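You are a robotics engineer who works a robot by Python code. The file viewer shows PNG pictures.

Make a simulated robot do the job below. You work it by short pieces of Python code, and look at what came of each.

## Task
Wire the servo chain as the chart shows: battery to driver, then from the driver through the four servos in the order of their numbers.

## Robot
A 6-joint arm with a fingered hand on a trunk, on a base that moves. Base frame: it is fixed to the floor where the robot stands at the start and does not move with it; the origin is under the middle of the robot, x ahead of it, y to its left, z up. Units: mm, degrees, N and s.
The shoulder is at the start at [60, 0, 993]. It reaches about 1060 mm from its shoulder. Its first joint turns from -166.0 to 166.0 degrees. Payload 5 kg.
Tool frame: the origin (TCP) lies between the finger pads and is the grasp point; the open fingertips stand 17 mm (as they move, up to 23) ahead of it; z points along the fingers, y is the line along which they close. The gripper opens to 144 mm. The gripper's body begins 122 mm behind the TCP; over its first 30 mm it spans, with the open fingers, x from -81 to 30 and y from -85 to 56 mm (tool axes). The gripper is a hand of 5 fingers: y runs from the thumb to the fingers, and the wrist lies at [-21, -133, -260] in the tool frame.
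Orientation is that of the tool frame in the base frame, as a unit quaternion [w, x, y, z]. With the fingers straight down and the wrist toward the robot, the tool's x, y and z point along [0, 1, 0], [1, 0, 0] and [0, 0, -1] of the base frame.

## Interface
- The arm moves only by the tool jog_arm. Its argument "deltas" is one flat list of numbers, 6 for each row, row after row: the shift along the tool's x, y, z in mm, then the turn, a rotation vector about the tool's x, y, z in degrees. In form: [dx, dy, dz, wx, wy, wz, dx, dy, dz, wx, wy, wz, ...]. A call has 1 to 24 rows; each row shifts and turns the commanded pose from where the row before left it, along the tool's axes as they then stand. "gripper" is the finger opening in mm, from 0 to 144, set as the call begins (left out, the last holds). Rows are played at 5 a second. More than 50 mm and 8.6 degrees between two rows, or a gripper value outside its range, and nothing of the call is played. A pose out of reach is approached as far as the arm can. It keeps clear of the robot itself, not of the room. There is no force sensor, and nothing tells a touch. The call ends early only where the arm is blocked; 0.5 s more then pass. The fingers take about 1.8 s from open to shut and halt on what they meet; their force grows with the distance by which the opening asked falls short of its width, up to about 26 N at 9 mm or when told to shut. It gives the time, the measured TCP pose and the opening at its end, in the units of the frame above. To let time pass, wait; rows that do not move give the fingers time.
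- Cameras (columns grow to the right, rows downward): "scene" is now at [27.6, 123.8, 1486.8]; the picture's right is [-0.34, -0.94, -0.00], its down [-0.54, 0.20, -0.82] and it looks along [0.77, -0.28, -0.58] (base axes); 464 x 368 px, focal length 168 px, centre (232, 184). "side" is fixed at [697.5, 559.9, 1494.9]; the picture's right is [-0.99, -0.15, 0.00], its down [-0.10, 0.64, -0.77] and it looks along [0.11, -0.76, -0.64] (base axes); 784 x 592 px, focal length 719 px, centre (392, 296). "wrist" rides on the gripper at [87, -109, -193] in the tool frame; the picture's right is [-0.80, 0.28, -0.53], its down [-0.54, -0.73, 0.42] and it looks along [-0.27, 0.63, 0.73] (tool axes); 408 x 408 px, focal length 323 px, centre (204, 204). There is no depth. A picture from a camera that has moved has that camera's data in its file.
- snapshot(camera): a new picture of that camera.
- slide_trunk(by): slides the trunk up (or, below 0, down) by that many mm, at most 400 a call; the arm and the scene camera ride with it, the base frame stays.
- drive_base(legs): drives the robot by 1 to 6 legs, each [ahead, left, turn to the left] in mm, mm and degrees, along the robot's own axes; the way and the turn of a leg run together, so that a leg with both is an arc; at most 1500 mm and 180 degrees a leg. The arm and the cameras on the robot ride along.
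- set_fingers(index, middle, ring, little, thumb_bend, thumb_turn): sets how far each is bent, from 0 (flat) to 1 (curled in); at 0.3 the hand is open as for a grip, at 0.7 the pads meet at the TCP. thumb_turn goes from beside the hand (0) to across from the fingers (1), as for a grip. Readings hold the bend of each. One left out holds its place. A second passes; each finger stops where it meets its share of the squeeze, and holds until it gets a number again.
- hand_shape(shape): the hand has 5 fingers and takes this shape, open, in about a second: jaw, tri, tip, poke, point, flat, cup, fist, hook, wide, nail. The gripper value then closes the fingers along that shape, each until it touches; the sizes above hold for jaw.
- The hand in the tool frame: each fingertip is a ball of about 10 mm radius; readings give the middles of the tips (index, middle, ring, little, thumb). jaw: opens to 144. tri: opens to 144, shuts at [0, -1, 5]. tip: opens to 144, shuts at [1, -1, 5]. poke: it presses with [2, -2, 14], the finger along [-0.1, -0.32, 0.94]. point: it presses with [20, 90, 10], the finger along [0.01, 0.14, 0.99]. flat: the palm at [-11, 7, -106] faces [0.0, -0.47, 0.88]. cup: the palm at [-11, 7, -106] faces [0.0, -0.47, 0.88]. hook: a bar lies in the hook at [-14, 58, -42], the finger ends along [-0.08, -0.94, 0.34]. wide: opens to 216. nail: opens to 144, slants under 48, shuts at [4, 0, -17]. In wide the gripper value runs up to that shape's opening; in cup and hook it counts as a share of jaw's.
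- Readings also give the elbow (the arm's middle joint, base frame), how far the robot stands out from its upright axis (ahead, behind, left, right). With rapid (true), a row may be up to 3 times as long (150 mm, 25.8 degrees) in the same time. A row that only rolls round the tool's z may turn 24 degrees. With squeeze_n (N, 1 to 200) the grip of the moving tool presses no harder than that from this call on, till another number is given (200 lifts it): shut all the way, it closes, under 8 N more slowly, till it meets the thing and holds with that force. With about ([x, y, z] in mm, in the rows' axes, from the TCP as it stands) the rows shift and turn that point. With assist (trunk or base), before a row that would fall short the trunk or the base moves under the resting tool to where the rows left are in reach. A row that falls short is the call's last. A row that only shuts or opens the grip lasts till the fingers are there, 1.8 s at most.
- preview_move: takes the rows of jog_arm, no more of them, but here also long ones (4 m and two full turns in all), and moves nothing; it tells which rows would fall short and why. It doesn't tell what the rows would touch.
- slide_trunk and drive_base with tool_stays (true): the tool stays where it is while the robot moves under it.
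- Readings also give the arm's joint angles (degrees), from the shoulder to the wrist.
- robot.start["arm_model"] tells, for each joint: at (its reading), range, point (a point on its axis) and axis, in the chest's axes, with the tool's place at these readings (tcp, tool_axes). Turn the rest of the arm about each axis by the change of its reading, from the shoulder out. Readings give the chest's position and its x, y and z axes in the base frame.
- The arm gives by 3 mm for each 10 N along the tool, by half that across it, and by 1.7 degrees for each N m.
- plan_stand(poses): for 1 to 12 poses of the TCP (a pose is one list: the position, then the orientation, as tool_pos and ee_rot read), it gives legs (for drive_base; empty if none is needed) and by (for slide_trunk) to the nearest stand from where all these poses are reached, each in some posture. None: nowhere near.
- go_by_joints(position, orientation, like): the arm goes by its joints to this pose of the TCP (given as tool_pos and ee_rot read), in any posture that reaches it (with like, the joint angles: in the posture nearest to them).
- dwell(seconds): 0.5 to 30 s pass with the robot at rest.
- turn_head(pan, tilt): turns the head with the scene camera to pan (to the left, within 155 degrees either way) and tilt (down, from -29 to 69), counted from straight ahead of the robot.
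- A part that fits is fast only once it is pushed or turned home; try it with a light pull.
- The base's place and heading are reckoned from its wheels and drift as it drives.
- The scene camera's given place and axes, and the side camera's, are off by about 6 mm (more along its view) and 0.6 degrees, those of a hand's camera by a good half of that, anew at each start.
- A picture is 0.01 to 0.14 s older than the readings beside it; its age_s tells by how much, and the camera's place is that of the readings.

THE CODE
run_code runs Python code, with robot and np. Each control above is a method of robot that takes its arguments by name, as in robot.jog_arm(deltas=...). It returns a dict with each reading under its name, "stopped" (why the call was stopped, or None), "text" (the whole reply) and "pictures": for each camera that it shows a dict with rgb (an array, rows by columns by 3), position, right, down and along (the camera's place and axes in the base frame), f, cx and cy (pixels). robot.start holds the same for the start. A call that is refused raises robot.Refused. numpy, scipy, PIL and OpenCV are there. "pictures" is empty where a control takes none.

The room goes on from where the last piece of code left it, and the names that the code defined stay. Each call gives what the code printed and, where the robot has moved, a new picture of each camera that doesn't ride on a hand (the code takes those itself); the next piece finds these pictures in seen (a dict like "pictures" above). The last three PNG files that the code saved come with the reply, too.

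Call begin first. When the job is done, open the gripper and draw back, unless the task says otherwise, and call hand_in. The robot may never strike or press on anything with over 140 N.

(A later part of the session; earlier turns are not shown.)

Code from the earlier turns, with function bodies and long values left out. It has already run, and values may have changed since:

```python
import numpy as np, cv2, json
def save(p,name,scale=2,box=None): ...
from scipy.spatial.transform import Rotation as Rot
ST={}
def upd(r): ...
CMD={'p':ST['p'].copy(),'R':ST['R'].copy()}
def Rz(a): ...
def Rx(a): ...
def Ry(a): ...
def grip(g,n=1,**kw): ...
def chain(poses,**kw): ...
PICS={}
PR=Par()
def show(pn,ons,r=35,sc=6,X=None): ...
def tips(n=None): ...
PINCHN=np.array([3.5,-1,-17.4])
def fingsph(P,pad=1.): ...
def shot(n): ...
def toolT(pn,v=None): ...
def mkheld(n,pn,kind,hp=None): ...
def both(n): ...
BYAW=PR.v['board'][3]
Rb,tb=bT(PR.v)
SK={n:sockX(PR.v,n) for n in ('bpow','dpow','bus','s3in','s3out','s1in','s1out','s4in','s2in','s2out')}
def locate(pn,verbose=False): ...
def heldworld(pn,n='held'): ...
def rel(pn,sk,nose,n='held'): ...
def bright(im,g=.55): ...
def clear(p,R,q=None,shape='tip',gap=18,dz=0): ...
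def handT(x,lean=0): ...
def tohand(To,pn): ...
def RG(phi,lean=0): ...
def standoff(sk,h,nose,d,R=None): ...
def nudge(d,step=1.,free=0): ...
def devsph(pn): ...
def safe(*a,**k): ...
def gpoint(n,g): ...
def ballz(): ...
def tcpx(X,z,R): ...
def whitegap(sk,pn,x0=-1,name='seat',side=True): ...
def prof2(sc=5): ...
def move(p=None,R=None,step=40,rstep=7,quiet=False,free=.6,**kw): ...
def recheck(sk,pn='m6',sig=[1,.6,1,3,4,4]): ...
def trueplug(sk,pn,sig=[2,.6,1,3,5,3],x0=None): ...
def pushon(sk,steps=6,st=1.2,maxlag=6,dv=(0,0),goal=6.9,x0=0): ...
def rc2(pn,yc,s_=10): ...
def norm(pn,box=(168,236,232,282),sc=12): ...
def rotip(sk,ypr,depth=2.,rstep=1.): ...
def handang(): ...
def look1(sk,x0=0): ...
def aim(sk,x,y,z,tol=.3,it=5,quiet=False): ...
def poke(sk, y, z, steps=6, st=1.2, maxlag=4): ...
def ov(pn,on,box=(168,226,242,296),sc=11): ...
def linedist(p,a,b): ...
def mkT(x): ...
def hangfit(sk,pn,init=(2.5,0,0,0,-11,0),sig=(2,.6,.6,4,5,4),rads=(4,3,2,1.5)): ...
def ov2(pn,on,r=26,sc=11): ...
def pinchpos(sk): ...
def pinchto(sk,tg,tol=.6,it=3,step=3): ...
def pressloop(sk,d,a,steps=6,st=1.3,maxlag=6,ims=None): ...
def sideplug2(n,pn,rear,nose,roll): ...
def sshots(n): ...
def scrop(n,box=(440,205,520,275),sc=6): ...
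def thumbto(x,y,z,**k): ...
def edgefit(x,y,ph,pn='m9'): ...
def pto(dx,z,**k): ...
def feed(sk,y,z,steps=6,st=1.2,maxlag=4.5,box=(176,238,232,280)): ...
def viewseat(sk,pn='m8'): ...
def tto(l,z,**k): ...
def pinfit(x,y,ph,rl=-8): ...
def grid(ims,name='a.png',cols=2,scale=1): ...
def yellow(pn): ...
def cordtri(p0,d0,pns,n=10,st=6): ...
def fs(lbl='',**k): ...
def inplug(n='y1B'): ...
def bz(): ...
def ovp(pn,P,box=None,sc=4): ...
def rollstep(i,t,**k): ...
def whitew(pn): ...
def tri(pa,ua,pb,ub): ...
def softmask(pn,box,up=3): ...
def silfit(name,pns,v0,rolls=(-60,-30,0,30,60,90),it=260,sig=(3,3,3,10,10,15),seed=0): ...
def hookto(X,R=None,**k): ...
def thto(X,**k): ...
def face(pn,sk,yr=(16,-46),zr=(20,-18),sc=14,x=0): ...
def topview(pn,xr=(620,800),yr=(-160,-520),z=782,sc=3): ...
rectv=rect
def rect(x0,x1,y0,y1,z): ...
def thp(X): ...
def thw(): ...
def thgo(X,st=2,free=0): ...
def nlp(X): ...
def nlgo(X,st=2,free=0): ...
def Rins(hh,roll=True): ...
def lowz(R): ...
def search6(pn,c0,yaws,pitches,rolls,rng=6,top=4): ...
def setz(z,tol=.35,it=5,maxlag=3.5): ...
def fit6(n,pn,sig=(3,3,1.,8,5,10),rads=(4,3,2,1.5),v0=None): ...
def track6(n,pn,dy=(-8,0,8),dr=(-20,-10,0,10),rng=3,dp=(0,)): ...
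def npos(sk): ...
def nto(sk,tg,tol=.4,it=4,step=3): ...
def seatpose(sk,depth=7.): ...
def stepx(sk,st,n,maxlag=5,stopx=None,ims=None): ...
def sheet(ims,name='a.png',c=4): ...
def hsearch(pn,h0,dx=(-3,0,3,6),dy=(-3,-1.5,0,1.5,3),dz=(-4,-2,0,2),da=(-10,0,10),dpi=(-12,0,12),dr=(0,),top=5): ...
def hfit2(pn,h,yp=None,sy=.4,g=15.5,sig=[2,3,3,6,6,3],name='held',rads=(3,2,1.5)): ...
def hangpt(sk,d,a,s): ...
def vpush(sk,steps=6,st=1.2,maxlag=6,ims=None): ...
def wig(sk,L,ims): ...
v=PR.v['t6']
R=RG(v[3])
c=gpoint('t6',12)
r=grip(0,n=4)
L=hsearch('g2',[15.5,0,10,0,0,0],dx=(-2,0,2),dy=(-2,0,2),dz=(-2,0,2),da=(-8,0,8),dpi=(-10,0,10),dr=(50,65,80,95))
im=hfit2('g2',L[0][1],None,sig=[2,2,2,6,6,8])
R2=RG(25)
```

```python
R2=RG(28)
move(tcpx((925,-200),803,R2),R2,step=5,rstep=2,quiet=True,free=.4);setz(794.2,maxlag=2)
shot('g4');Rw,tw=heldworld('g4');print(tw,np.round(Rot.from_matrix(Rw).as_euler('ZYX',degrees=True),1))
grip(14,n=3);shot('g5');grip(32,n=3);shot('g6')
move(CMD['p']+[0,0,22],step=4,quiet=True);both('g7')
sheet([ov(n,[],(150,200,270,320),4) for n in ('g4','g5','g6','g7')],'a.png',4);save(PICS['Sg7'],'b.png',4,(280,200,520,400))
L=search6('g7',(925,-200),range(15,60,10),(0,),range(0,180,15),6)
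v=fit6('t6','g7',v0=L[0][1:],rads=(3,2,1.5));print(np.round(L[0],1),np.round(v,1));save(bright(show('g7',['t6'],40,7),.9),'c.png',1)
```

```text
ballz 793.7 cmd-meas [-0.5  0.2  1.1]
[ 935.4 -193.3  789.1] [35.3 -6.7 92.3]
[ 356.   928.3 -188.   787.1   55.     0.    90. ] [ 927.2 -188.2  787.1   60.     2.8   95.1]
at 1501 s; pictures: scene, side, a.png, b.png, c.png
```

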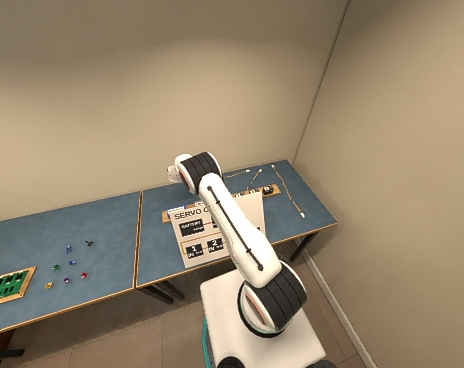

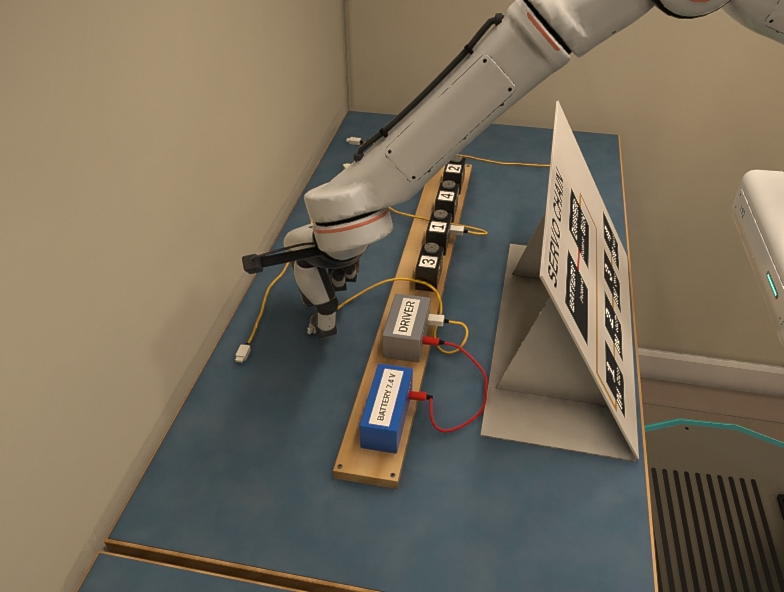

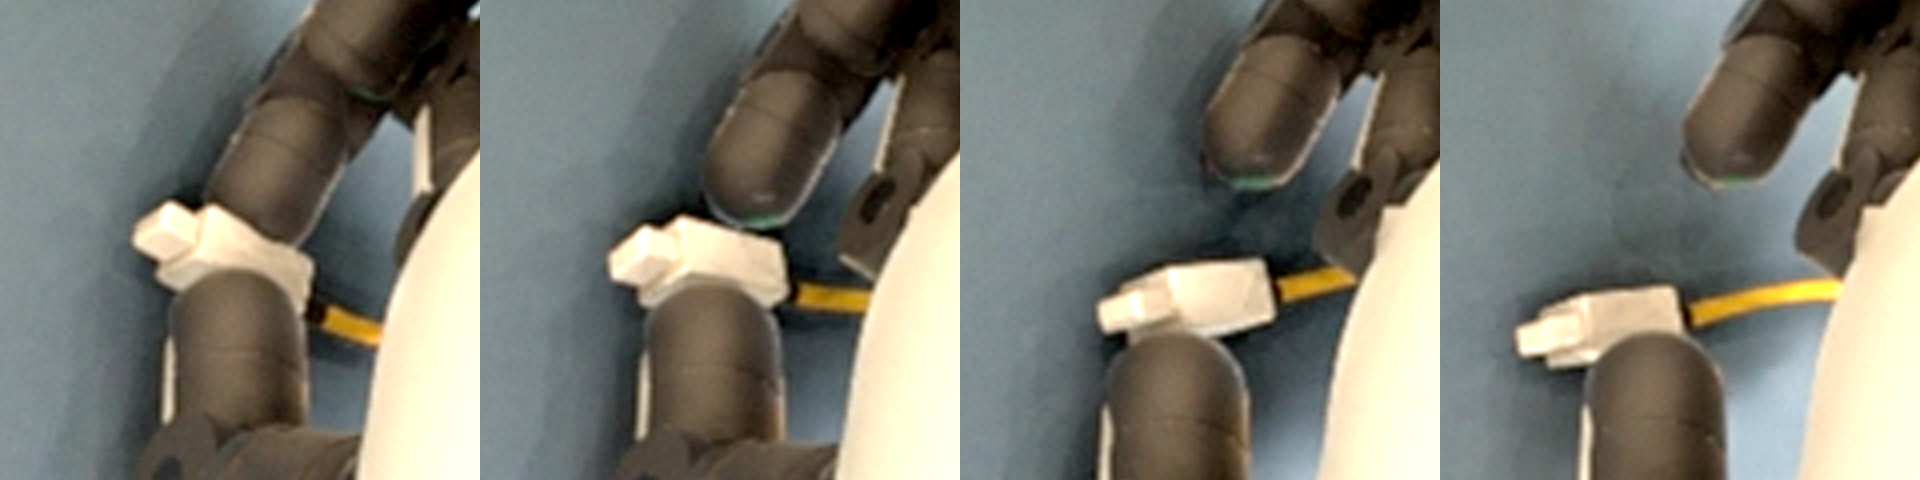

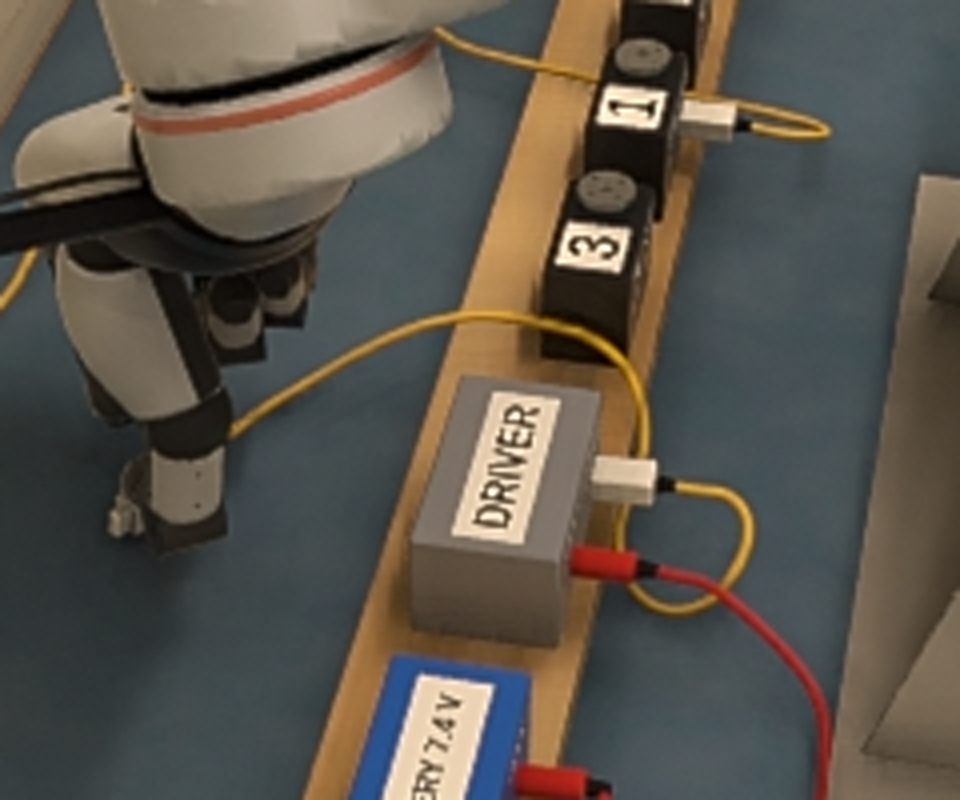

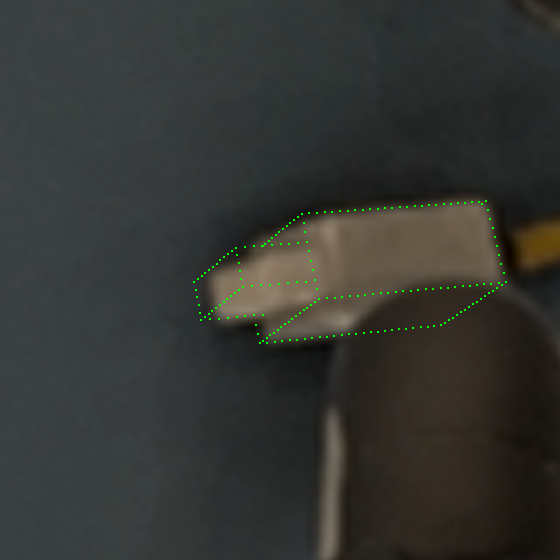

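```python
move(CMD['p']+[0,0,10],step=6,quiet=True);grip(40,n=3)
R=RG(61);c=gpoint('t6',16);print(chain([(tcpx(c,822,R),R)]))
safe([(tcpx(c,822,R),R)],cl=6,step=10,rstep=5)
both('h0');v=track6('t6','h0',dy=(-6,0,6),dr=(-8,0,8),rng=3);print(np.round(v,1))
ims=[bright(show('h0',['t6'],32,7,X=v[:3]-Rz(v[3])@[9,0,0]),.9)]
R=RG(v[3]);c=gpoint('t6',10);lf=Rz(v[3])@[0,1,0]
move(tcpx(c-lf*12,812,R),R,step=6,quiet=True)
move(tcpx(c-lf*12,801,R),R,step=3,quiet=True,free=.3);setz(801)
for i in range(7):
    move(CMD['p']-lf*2.4,step=1.2,quiet=True,free=0);shot('d%d'%i);ims.append(cv2.resize(ov('d%d'%i,[],(140,215,240,315),4.5),(448,448)))
sheet(ims)
```

```text
[({'chart': 78, 'dev': 44, 'table': 32, 'wall': 67, 'rwall': 610, 'jump': 5, 'err': np.float64(0.0), 'j6': 28}, array([-11.1,  51.4,   0. ,  90.9, -79.5,  27.6,  97.7]))]
at [ 919.3 -207.7  803.8] err [ 0.9 -2.1 -0.8] [-0.2 -0.3 -0.1] gap 37.9 J [-11.1, 51.2, 0.0, 91.2, -80.3, 27.8, 98.4]
[ 927.  -186.5  787.6   62.    -3.4   91. ]
ballz 801.32 cmd-meas [ 0.1  0.3 -0.2]
at 1514 s; pictures: scene, side, a.png
```

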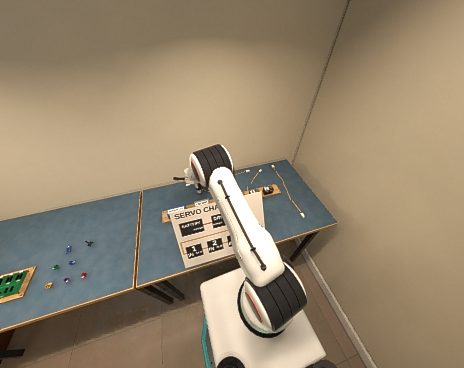

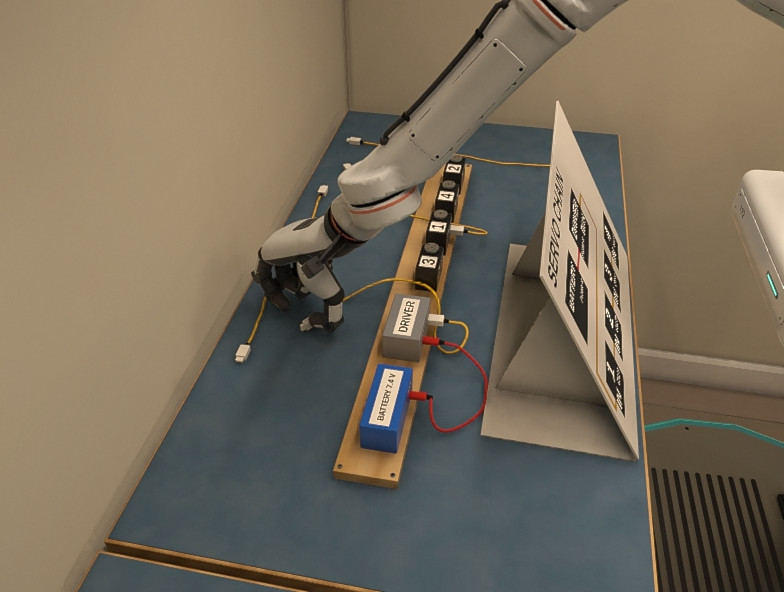

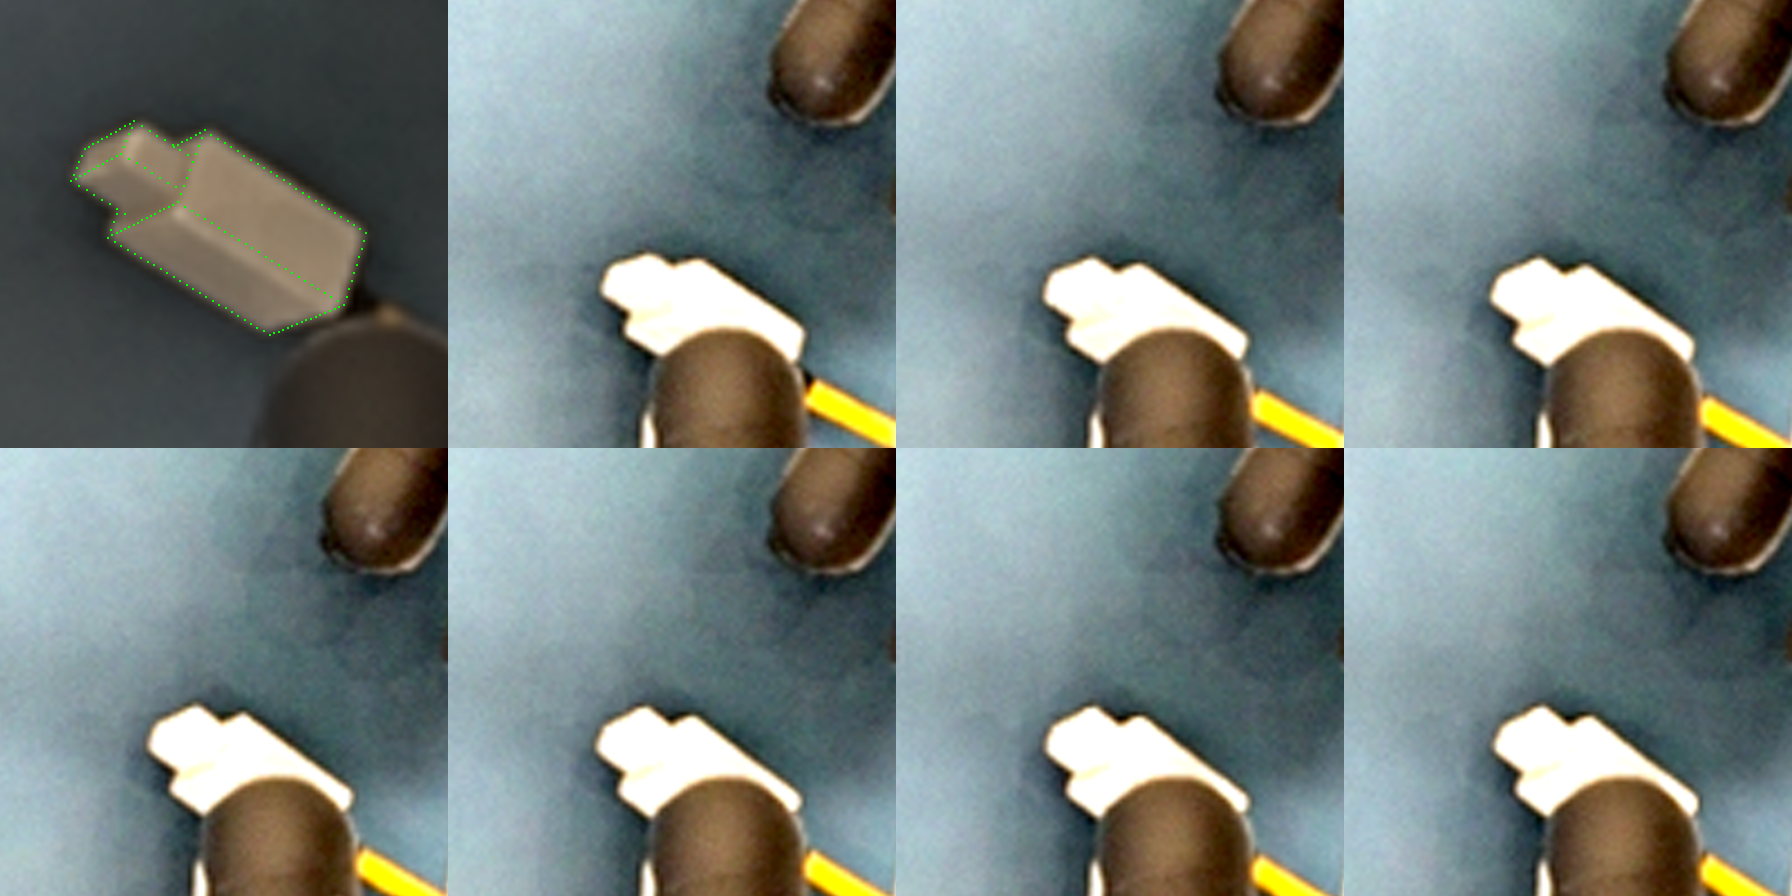

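```python
lf=Rz(62)@[0,1,0]
move(CMD['p']+lf*8,step=2,quiet=True,free=0);move(CMD['p']+[0,0,24],step=5,quiet=True)
both('h1');v=track6('t6','h1',dy=(-12,-6,0),dr=(0,),rng=15);print(np.round(v,1))
grip(21,n=3)
sk='bus';R=RG(BYAW)
pg=SK[sk]+Rb@[-15,1.3,6.3]-R@PINCHN
path=[(tcpx((880,-210),905,RG(30)),RG(30)),(pg+[14,0,85],R@Ry(-12)),(pg+[0,0,40],R@Ry(-5)),(pg+[-4,0,24],R@Ry(-2))]
for m,q in chain(path+[(pg,R)]): print(m)
safe(path,cl=4,step=15,rstep=4)
both('e1');locate('e1');Rt,t=toolT('e1');print(Rb.T@(t+Rt@PINCHN-SK[sk]),PR.v['dp_e1'])
d,ims=whitegap(sk,'e1',-.5)
save(bright(PICS['e1']['rgb'],.7),'b.png',2);sheet([rectv('e1',sk)],'a.png',1);print(SK['dpow']-SK['bus'])
```

```text
[ 930.7 -192.3  788.4   66.8   -1.5   85.1]
{'chart': 95, 'dev': 58, 'table': 48, 'wall': 58, 'rwall': 605, 'jump': 5, 'err': np.float64(0.0), 'j6': 32}
{'chart': 75, 'dev': 51, 'table': 115, 'wall': 136, 'rwall': 615, 'jump': 6, 'err': np.float64(0.0), 'j6': 63}
{'chart': 55, 'dev': 11, 'table': 73, 'wall': 160, 'rwall': 624, 'jump': 8, 'err': np.float64(0.0), 'j6': 77}
{'chart': 49, 'dev': 6, 'table': 57, 'wall': 193, 'rwall': 624, 'jump': 7, 'err': np.float64(0.0), 'j6': 72}
{'chart': 31, 'dev': 2, 'table': 33, 'wall': 196, 'rwall': 624, 'jump': 5, 'err': np.float64(0.0), 'j6': 69}
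at [ 734.2 -199.2  829.4] err [-1.3 -0.4 -0.5] [-0.2  0.1 -0.1] gap 20.6 J [-21.9, 44.7, 0.0, 99.0, -57.5, 72.3, 120.1]
[-18.9   1.9  30. ] [-0.6  0.  -0.   0.1  0.  -0. ]
   bus shoulder [-0.05, -0.07, 0.03] yaw,pitch,roll [1.8, -0.0, 3.4]
[ 2.5 44.  -0.1]
at 1525 s; pictures: scene, side, b.png, a.png
```

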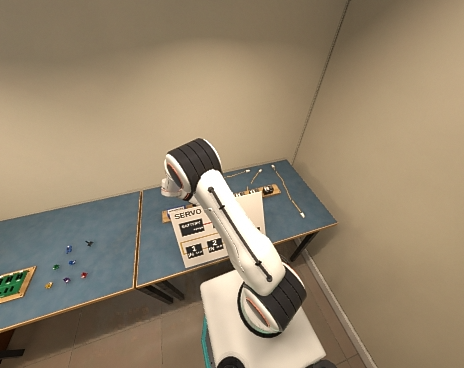

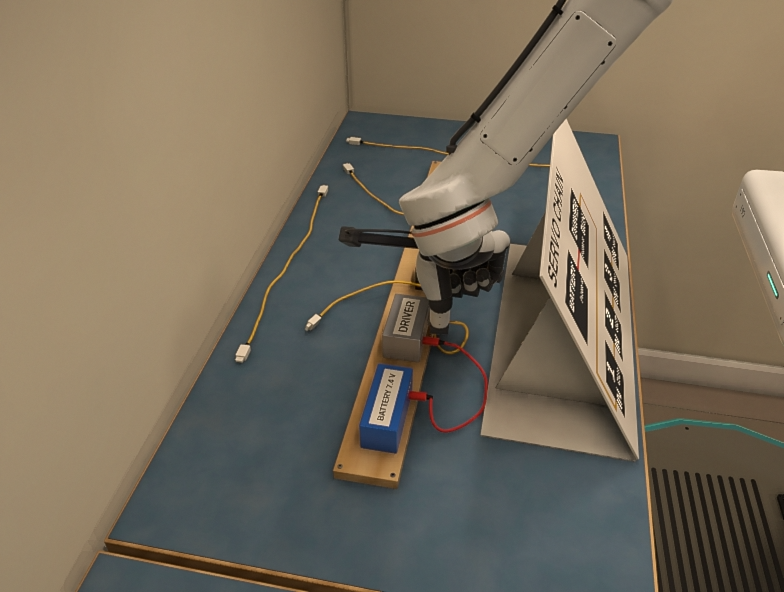

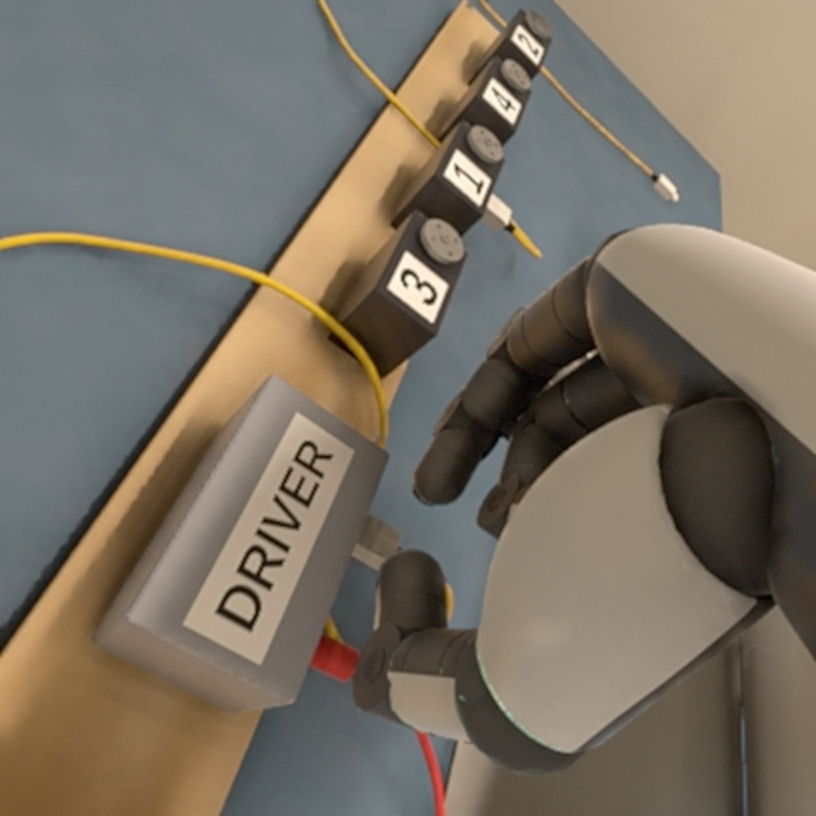

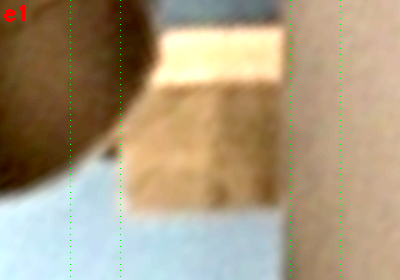

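```python
grip(19,n=3)
R=RG(BYAW+1)@Rx(3)
pin=CMD['p']+CMD['R']@PINCHN
move(pin-R@PINCHN,R,step=4,rstep=1.5,quiet=True,free=.3)
nto(sk,(-16,0,17),tol=.7)
n,q=nto(sk,(-15.5,0,6.3))
grip(0,n=2,squeeze_n=6);r=grip(0,n=3);print(r['finger_gap'],tips().tolist())
n1,q=nto(sk,(-15.5,.8,6.3),it=2)
r=grip(0,n=3,squeeze_n=14);print(r['finger_gap'],tips().tolist())
n2,q=npos(sk);print(np.round(q,1),np.round(Rb.T@(ST['p']-CMD['p']),1));h=tohand((Rb@Rx(3),SK[sk]),n2);print(h);PR.add('held',h,[1,.6,1,3,4,1.5])
save(np.hstack([ov(n,[],(168,226,242,296),11),ov(n2,[mkheld('held',n2,'white')[1]],(168,226,242,296),11)]),'a.png',1);save(bright(PICS[n2]['rgb'],.7),'b.png',2)
```

```text
pinch [-16.3  -0.2  16.4] lag [-0.1 -0.6  0.7]
 pinch [-15.1   0.4   6.4] lag [ 0.5 -1.1  0.9]
9.6 [[5.0, 14.2, -15.9], [3.4, -17.9, -18.2]]
 pinch [-15.4   0.6   6.3] lag [ 0.2 -1.   0.8]
8.6 [[5.0, 14.2, -15.9], [2.8, -16.1, -18.5]]
[-15.2   0.6   6. ] [ 0.2 -1.   0.6]
[18.7 -0.3 11.5 -1.2 -0.2 -0.1]
at 1535 s; pictures: scene, side, a.png, b.png
```

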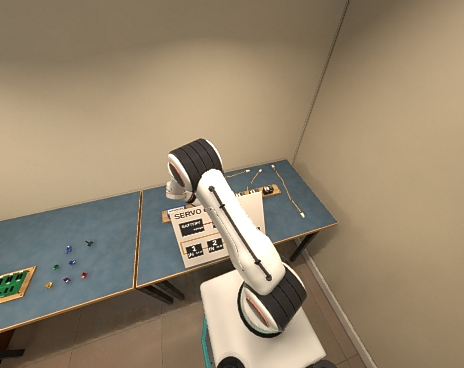

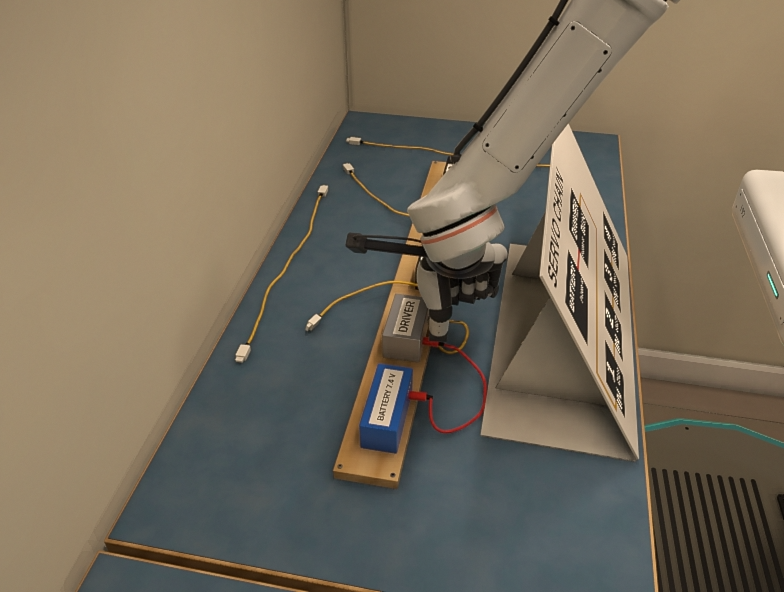

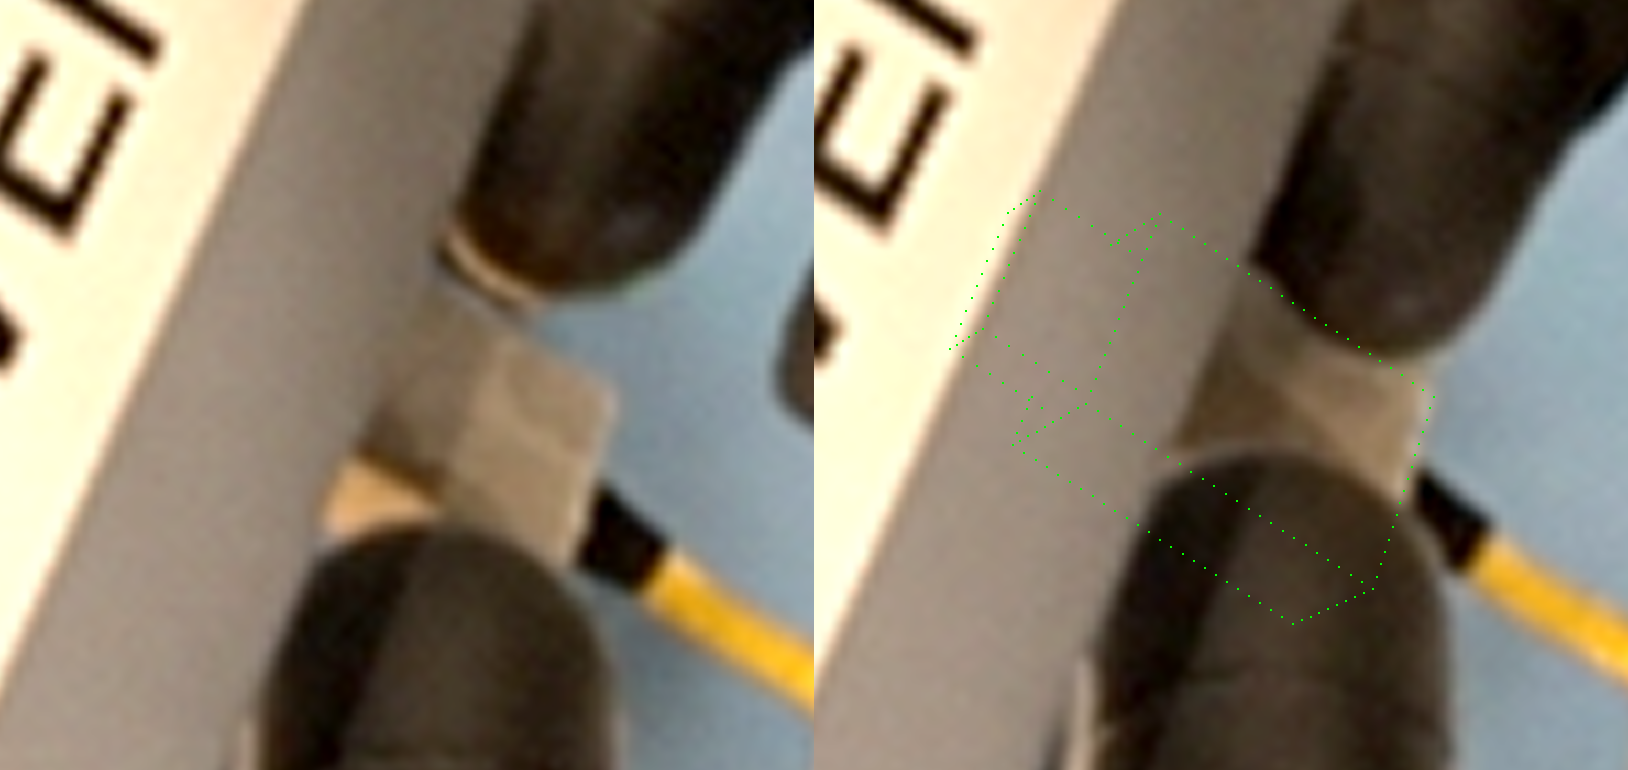

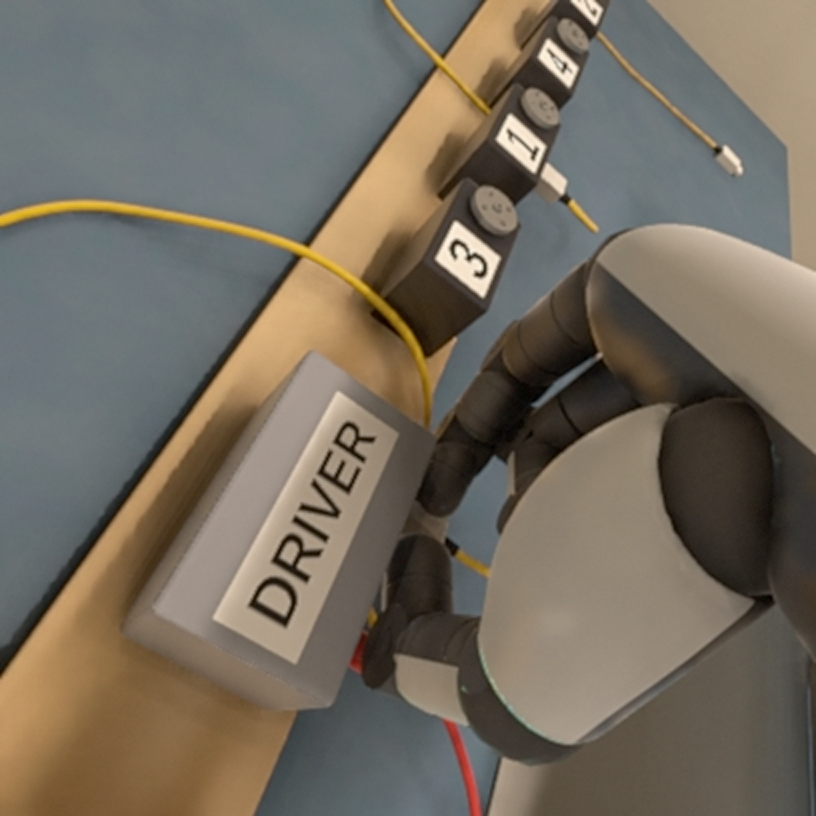

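```python
ims=[]
stepx(sk,-1.1,9,maxlag=5.6,stopx=2.5,ims=ims);sheet(ims)
```

```text
k272 pinch [-15.6   0.7   6.1] tip [6.6 0.1 0.1] lag [ 1.1 -1.  -0.5] gap 8.6
k273 pinch [-16.1   1.1   6.3] tip [6.1 0.5 0.2] lag [ 1.8 -0.7 -0.4] gap 8.6
k274 pinch [-16.4   1.1   6.4] tip [5.8 0.5 0.3] lag [2.8 0.8 0.4] gap 8.6
k275 pinch [-16.9   1.2   6.2] tip [5.3 0.6 0. ] lag [ 4.3 -0.1  0.7] gap 8.6
k276 pinch [-18.8   0.9   6.3] tip [3.4 0.3 0.2] lag [2.6 0.4 0.2] gap 8.6
k277 pinch [-19.1   1.1   6. ] tip [ 3.1  0.5 -0.1] lag [ 3.4  0.6 -0.2] gap 8.6
k278 pinch [-22.7   0.4   5.8] tip [-0.5 -0.2 -0.3] lag [ 3.1 -0.8  0. ] gap 8.6
at 1540 s; pictures: scene, side, a.png
```

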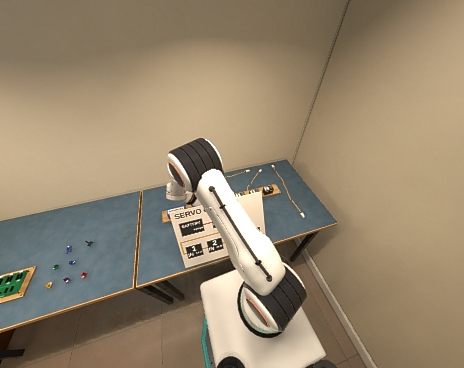

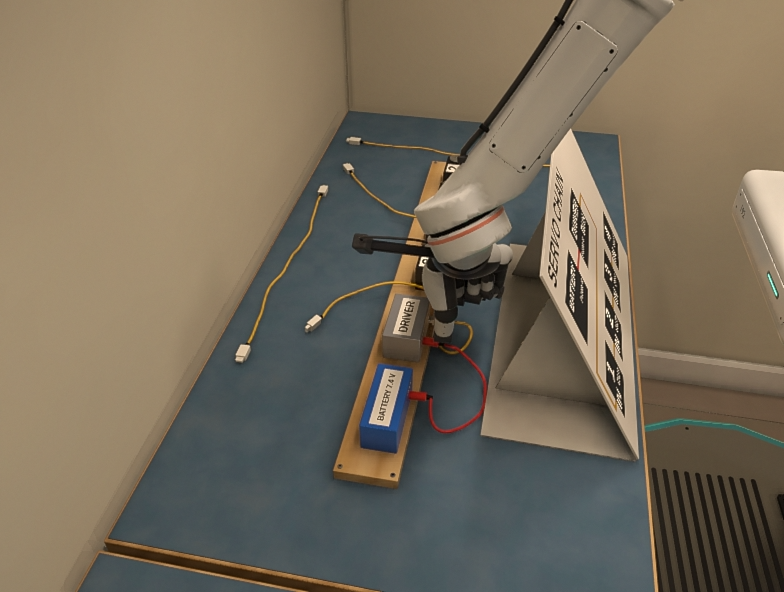

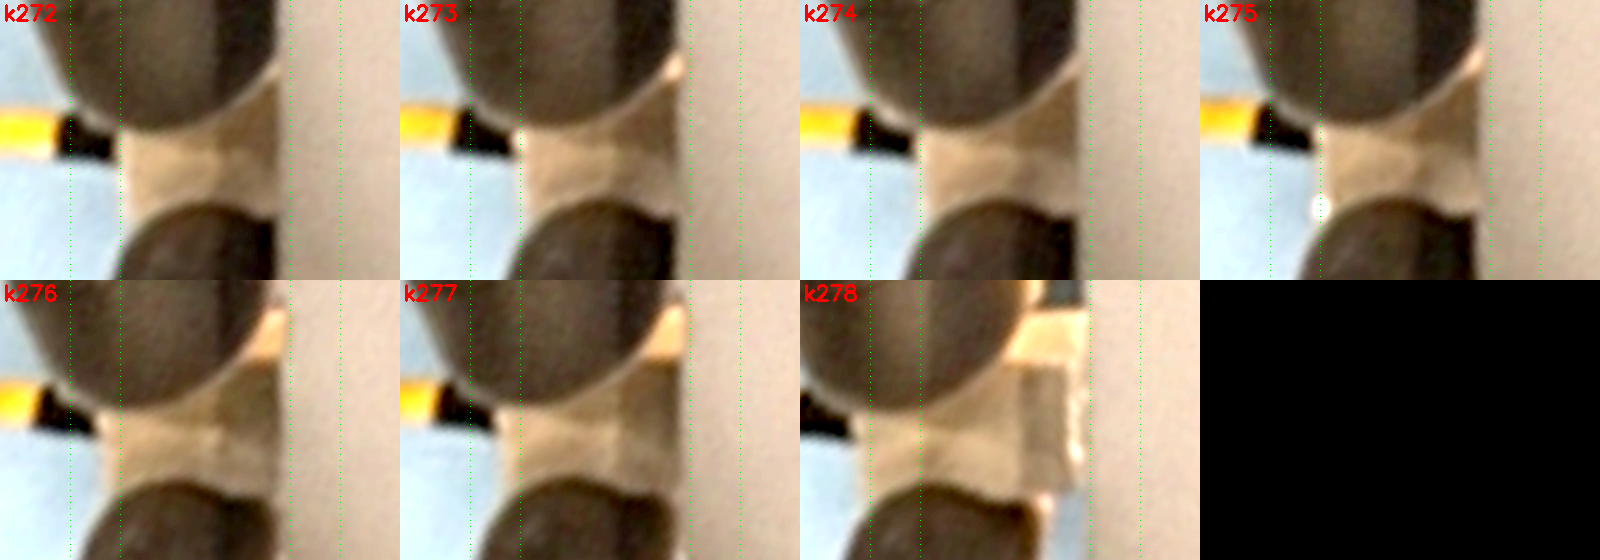

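```python
nudge([-6,0,3],1.5,free=0);grip(0,n=2,squeeze_n=9)
nudge([-2,-8,12],3,free=.5)
both('i0');locate('i0');devsph('i0');im0=hfit2('i0',PR.v['held'].copy(),-.5,sig=[1,1,1.5,3,4,2])
nudge([4,-35,22],4,free=.5);both('i1')
R=RG(BYAW,3);pin=CMD['p']+CMD['R']@PINCHN
move(pin+[0,-45,8]-R@PINCHN,R,step=4,rstep=1,quiet=True,free=.5);both('i2')
print(ST['p'],ST['r']['finger_gap'])
sheet([im0,ov('i2',[],(160,226,242,296),9)],'a.png',2)
save(np.hstack([PICS['S'+n]['rgb'][215:375,290:520] for n in ('i0','i2')]),'b.png',4)
```

```text
held@ i0 [19.0, -0.0, 10.8, 1.8, 4.4, 0.8] +- [0.3, 0.4, 0.6, 1.0, 1.3, 1.6] gap 8.6
[ 724.5 -289.   851.2] 8.3
at 1549 s; pictures: scene, side, a.png, b.png
```

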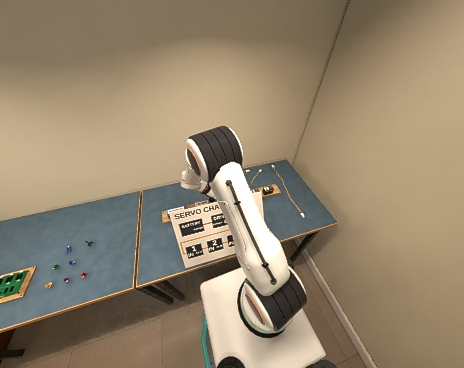

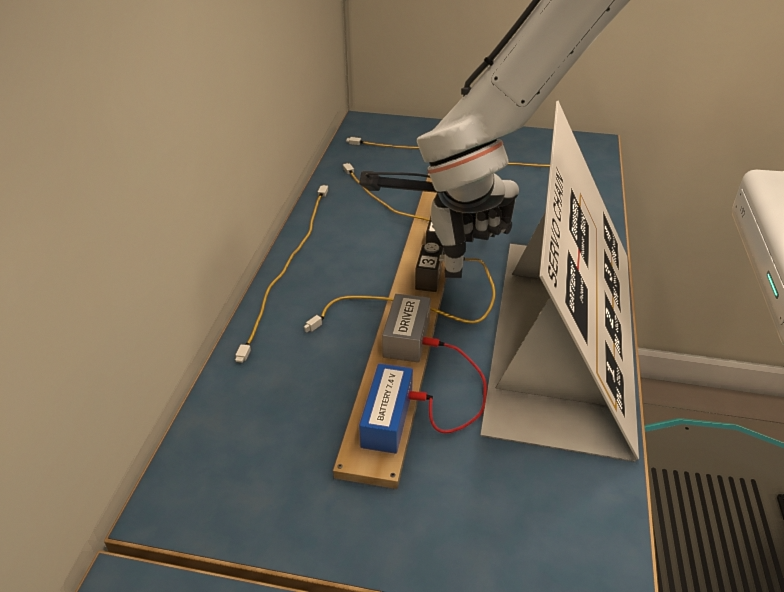

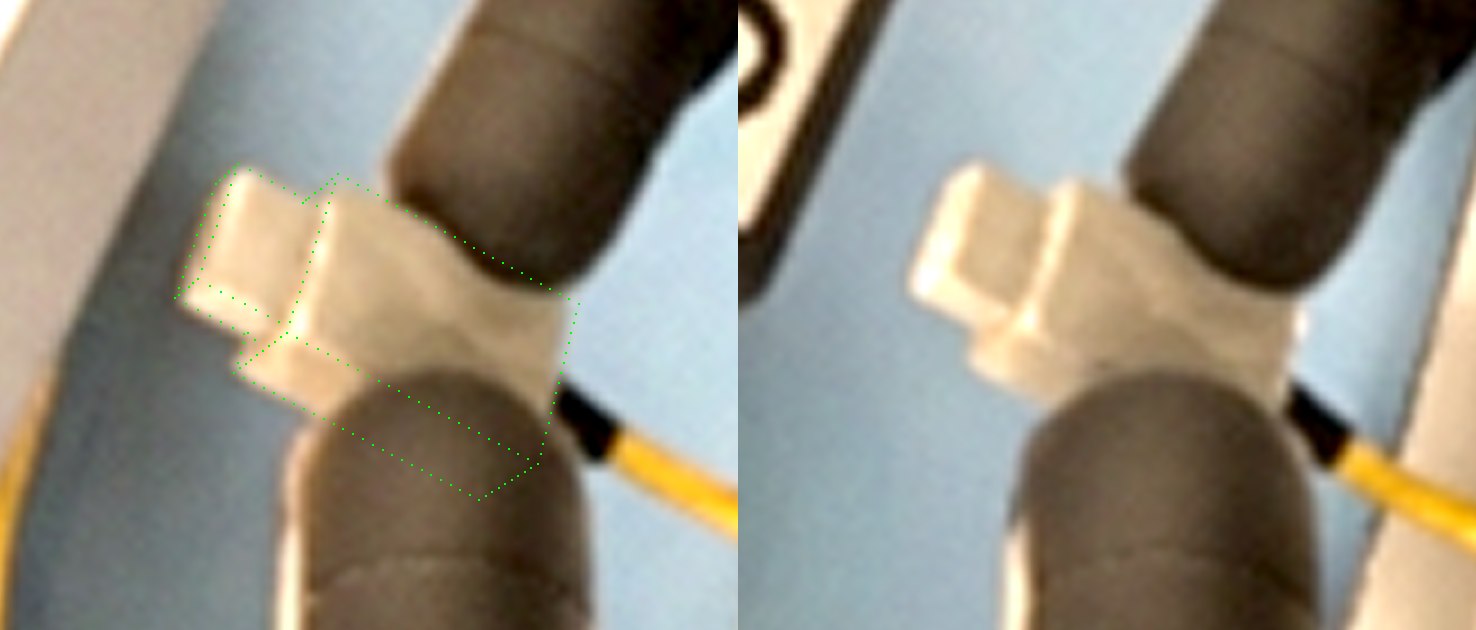

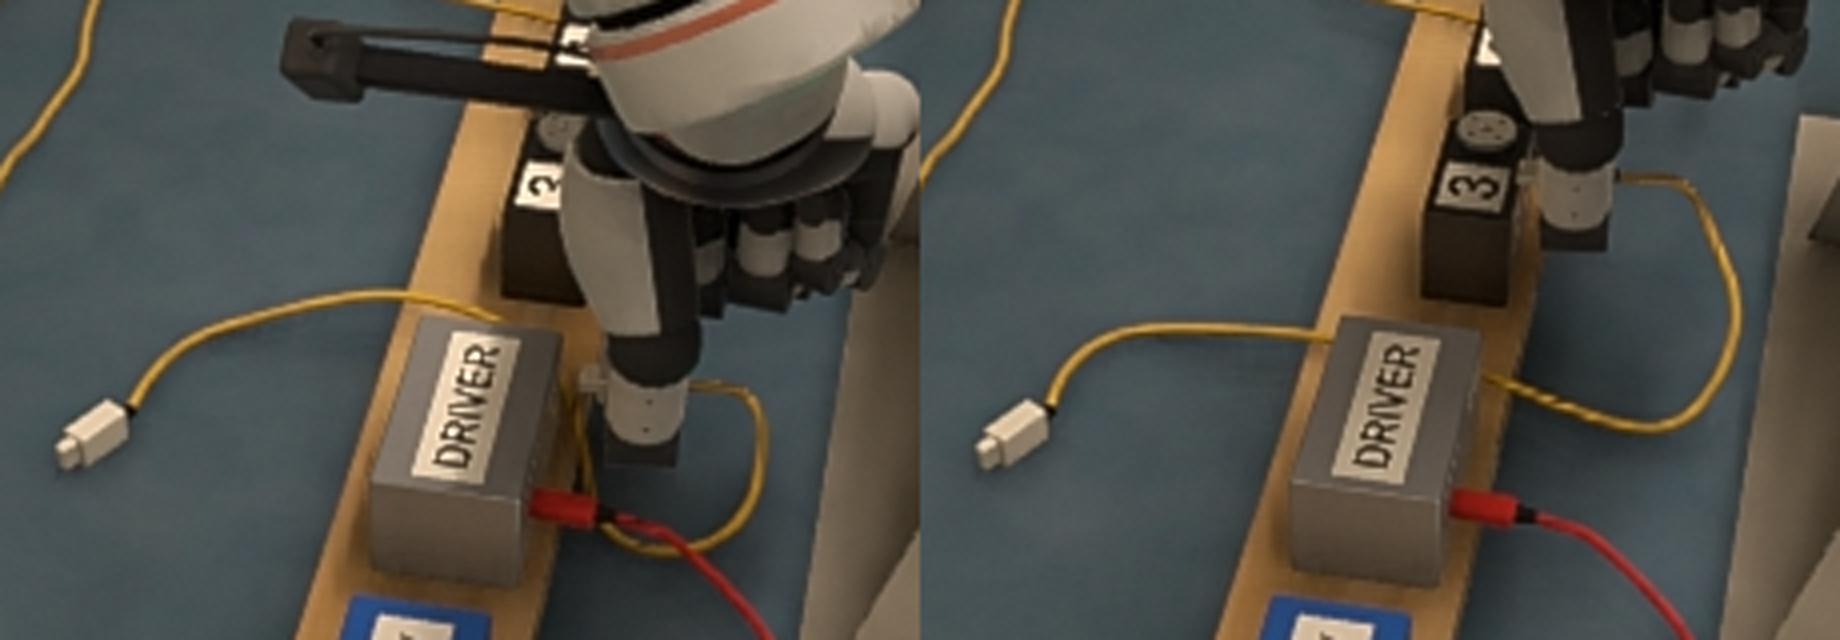

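```python
locate('i2');devsph('i2');im0=hfit2('i2',PR.v['held'].copy(),-.5,sig=[1,1,1.5,3,5,2]);hh=PR.v['held'].copy()
def nbclear(p,R,nb,gap=None,t_=None):
    # least distance from the two finger ends to the neighbouring plug's body
    t_=tips() if t_ is None else t_
    S=fingsph(dict(tips=t_,shape=ST['r']['shape'],tR=R,tp=p),pad=0)
    X=(S[:,:3]-SK[nb])@Rb;dd=np.maximum(np.maximum(np.array([-22,-7.1,-4.4])-X,X-np.array([0,7.1,4.4])),0)
    return round((np.linalg.norm(dd,axis=1)-S[:,3]).min(),1)
def faceclear(p,R,sk,t_=None):
    t_=tips() if t_ is None else t_
    S=fingsph(dict(tips=t_,shape=ST['r']['shape'],tR=R,tp=p),pad=0)
    X=(S[:,:3]-SK[sk])@Rb;dd=np.c_[np.maximum(-X[:,0],0),np.maximum(X[:,2]-23,0)]
    return round((np.linalg.norm(dd,axis=1)-S[:,3]).min(),1)
def Rplug(hh,yaw,pitch,roll,hroll=False):
    h=hh.copy()
    if not hroll: h[5]=0
    return Rb@Rot.from_euler('ZYX',[yaw,pitch,roll],degrees=True).as_matrix()@handT(h)[0].T
sk='s1in'
for pit in (8,11,13,15):
  for yw in (0,-4):
    Ri=Rplug(hh,yw,pit,0);p=standoff(sk,hh,7,-2,Ri)
    print(pit,yw,'nb',nbclear(p,Ri,'s1out'),'face',faceclear(p,Ri,sk),clear(p,Ri,None,'nail',9),np.round(Rb.T@(p+Ri@PINCHN-SK[sk]),1))
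sheet([im0],'a.png',1)
```

```text
held@ i2 [19.3, 0.1, 11.5, 2.5, -4.0, 2.0] +- [0.3, 0.4, 0.7, 1.1, 1.1, 1.5] gap 8.3
8 0 nb -2.4 face 0.6 {'chart': 57, 'dev': 1, 'table': 37, 'wall': 158, 'rwall': 427} [-19.1   1.6  10. ]
8 -4 nb -2.4 face -2.8 {'chart': 55, 'dev': -2, 'table': 37, 'wall': 150, 'rwall': 428} [-19.    3.1  10. ]
11 0 nb -1.4 face -0.6 {'chart': 61, 'dev': 0, 'table': 38, 'wall': 149, 'rwall': 427} [-18.6   1.6  11.1]
11 -4 nb -1.3 face -4.0 {'chart': 59, 'dev': -2, 'table': 38, 'wall': 141, 'rwall': 428} [-18.4   3.   11.1]
13 0 nb -0.9 face -1.4 {'chart': 64, 'dev': 0, 'table': 39, 'wall': 143, 'rwall': 427} [-18.2   1.6  11.8]
13 -4 nb -0.6 face -4.8 {'chart': 62, 'dev': -2, 'table': 39, 'wall': 136, 'rwall': 428} [-18.    3.   11.8]
15 0 nb -0.3 face -2.2 {'chart': 67, 'dev': -1, 'table': 40, 'wall': 138, 'rwall': 427} [-17.7   1.6  12.5]
15 -4 nb 0.0 face -5.6 {'chart': 65, 'dev': -3, 'table': 40, 'wall': 130, 'rwall': 428} [-17.6   3.   12.5]
at 1549 s; pictures: a.png
```

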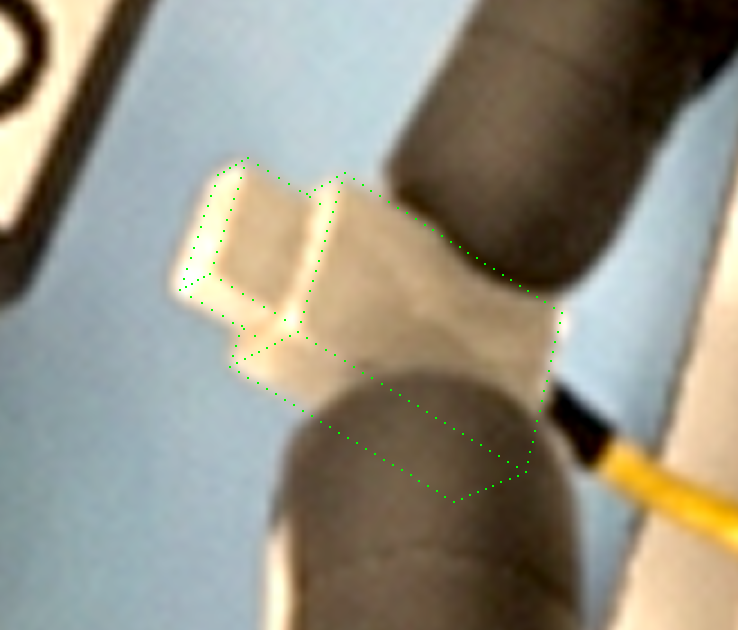

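```python
hh=np.array([19.1,0,11.2,2,0,1]);hfit2('i2',hh,-.5,sig=[1,1,1.5,3,1.,1.5]);hh=PR.v['held'].copy()
for ln,ro in ((12,-3),(13,-3),(14,-3),(13,-4)):
    Ri=RG(BYAW,ln)@Rx(ro);p=standoff(sk,hh,7,-2,Ri)
    print(ln,ro,'nb',nbclear(p,Ri,'s1out'),clear(p,Ri,None,'nail',9),np.round(Rb.T@(p+Ri@PINCHN-SK[sk]),1))
Ri=RG(BYAW,13)@Rx(-3);ps=standoff(sk,hh,7,14,Ri)
path=[(ps+[0,10,30],Ri),(ps,Ri)]
for m,q in chain(path): print(m)
safe(path,cl=4,step=6,rstep=2)
both('m5');locate('m5');devsph('m5');im=hfit2('m5',hh,-.5,sig=[1,1,1.5,3,1.5,1.5]);rel('m5',sk,7)
sheet([im],'a.png',1);save(bright(PICS['m5']['rgb'],.7),'b.png',2);save(PICS['Sm5'],'c.png',4,(280,190,520,390))
```

```text
held@ i2 [19.0, -0.0, 11.4, 2.0, -1.0, 1.6] +- [0.3, 0.4, 0.6, 1.1, 0.8, 1.3] gap 8.3
12 -3 nb -1.6 {'chart': 57, 'dev': 3, 'table': 37, 'wall': 164, 'rwall': 428} [-18.8   1.1  10.3]
13 -3 nb -1.3 {'chart': 59, 'dev': 2, 'table': 37, 'wall': 161, 'rwall': 428} [-18.7   1.1  10.7]
14 -3 nb -1.0 {'chart': 60, 'dev': 2, 'table': 38, 'wall': 158, 'rwall': 428} [-18.5   1.1  11.1]
13 -4 nb -1.0 {'chart': 58, 'dev': 2, 'table': 36, 'wall': 162, 'rwall': 429} [-18.7   1.2  10.7]
{'chart': 37, 'dev': 23, 'table': 67, 'wall': 178, 'rwall': 438, 'jump': 4, 'err': np.float64(0.0), 'j6': 68}
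{'chart': 45, 'dev': 17, 'table': 37, 'wall': 177, 'rwall': 428, 'jump': 2, 'err': np.float64(0.0), 'j6': 69}
at [ 704.4 -397.   812. ] err [-0.2 -0.9  0.1] [ 0.1 -0.1 -0.2] gap 8.3 J [-2.2, 46.0, 0.0, 102.5, -65.8, 69.1, 106.6]
  held@ m5 [19.7, 0.0, 11.5, 1.6, 0.8, 2.1] +- [0.3, 0.4, 0.6, 1.1, 1.0, 1.2] gap 8.3
m5 tip rel socket (in,left,up) [-13.83, 1.5, -0.18] yaw,pitch,roll [1.4, 14.0, -0.4]
at 1555 s; pictures: scene, side, a.png, b.png, c.png
```

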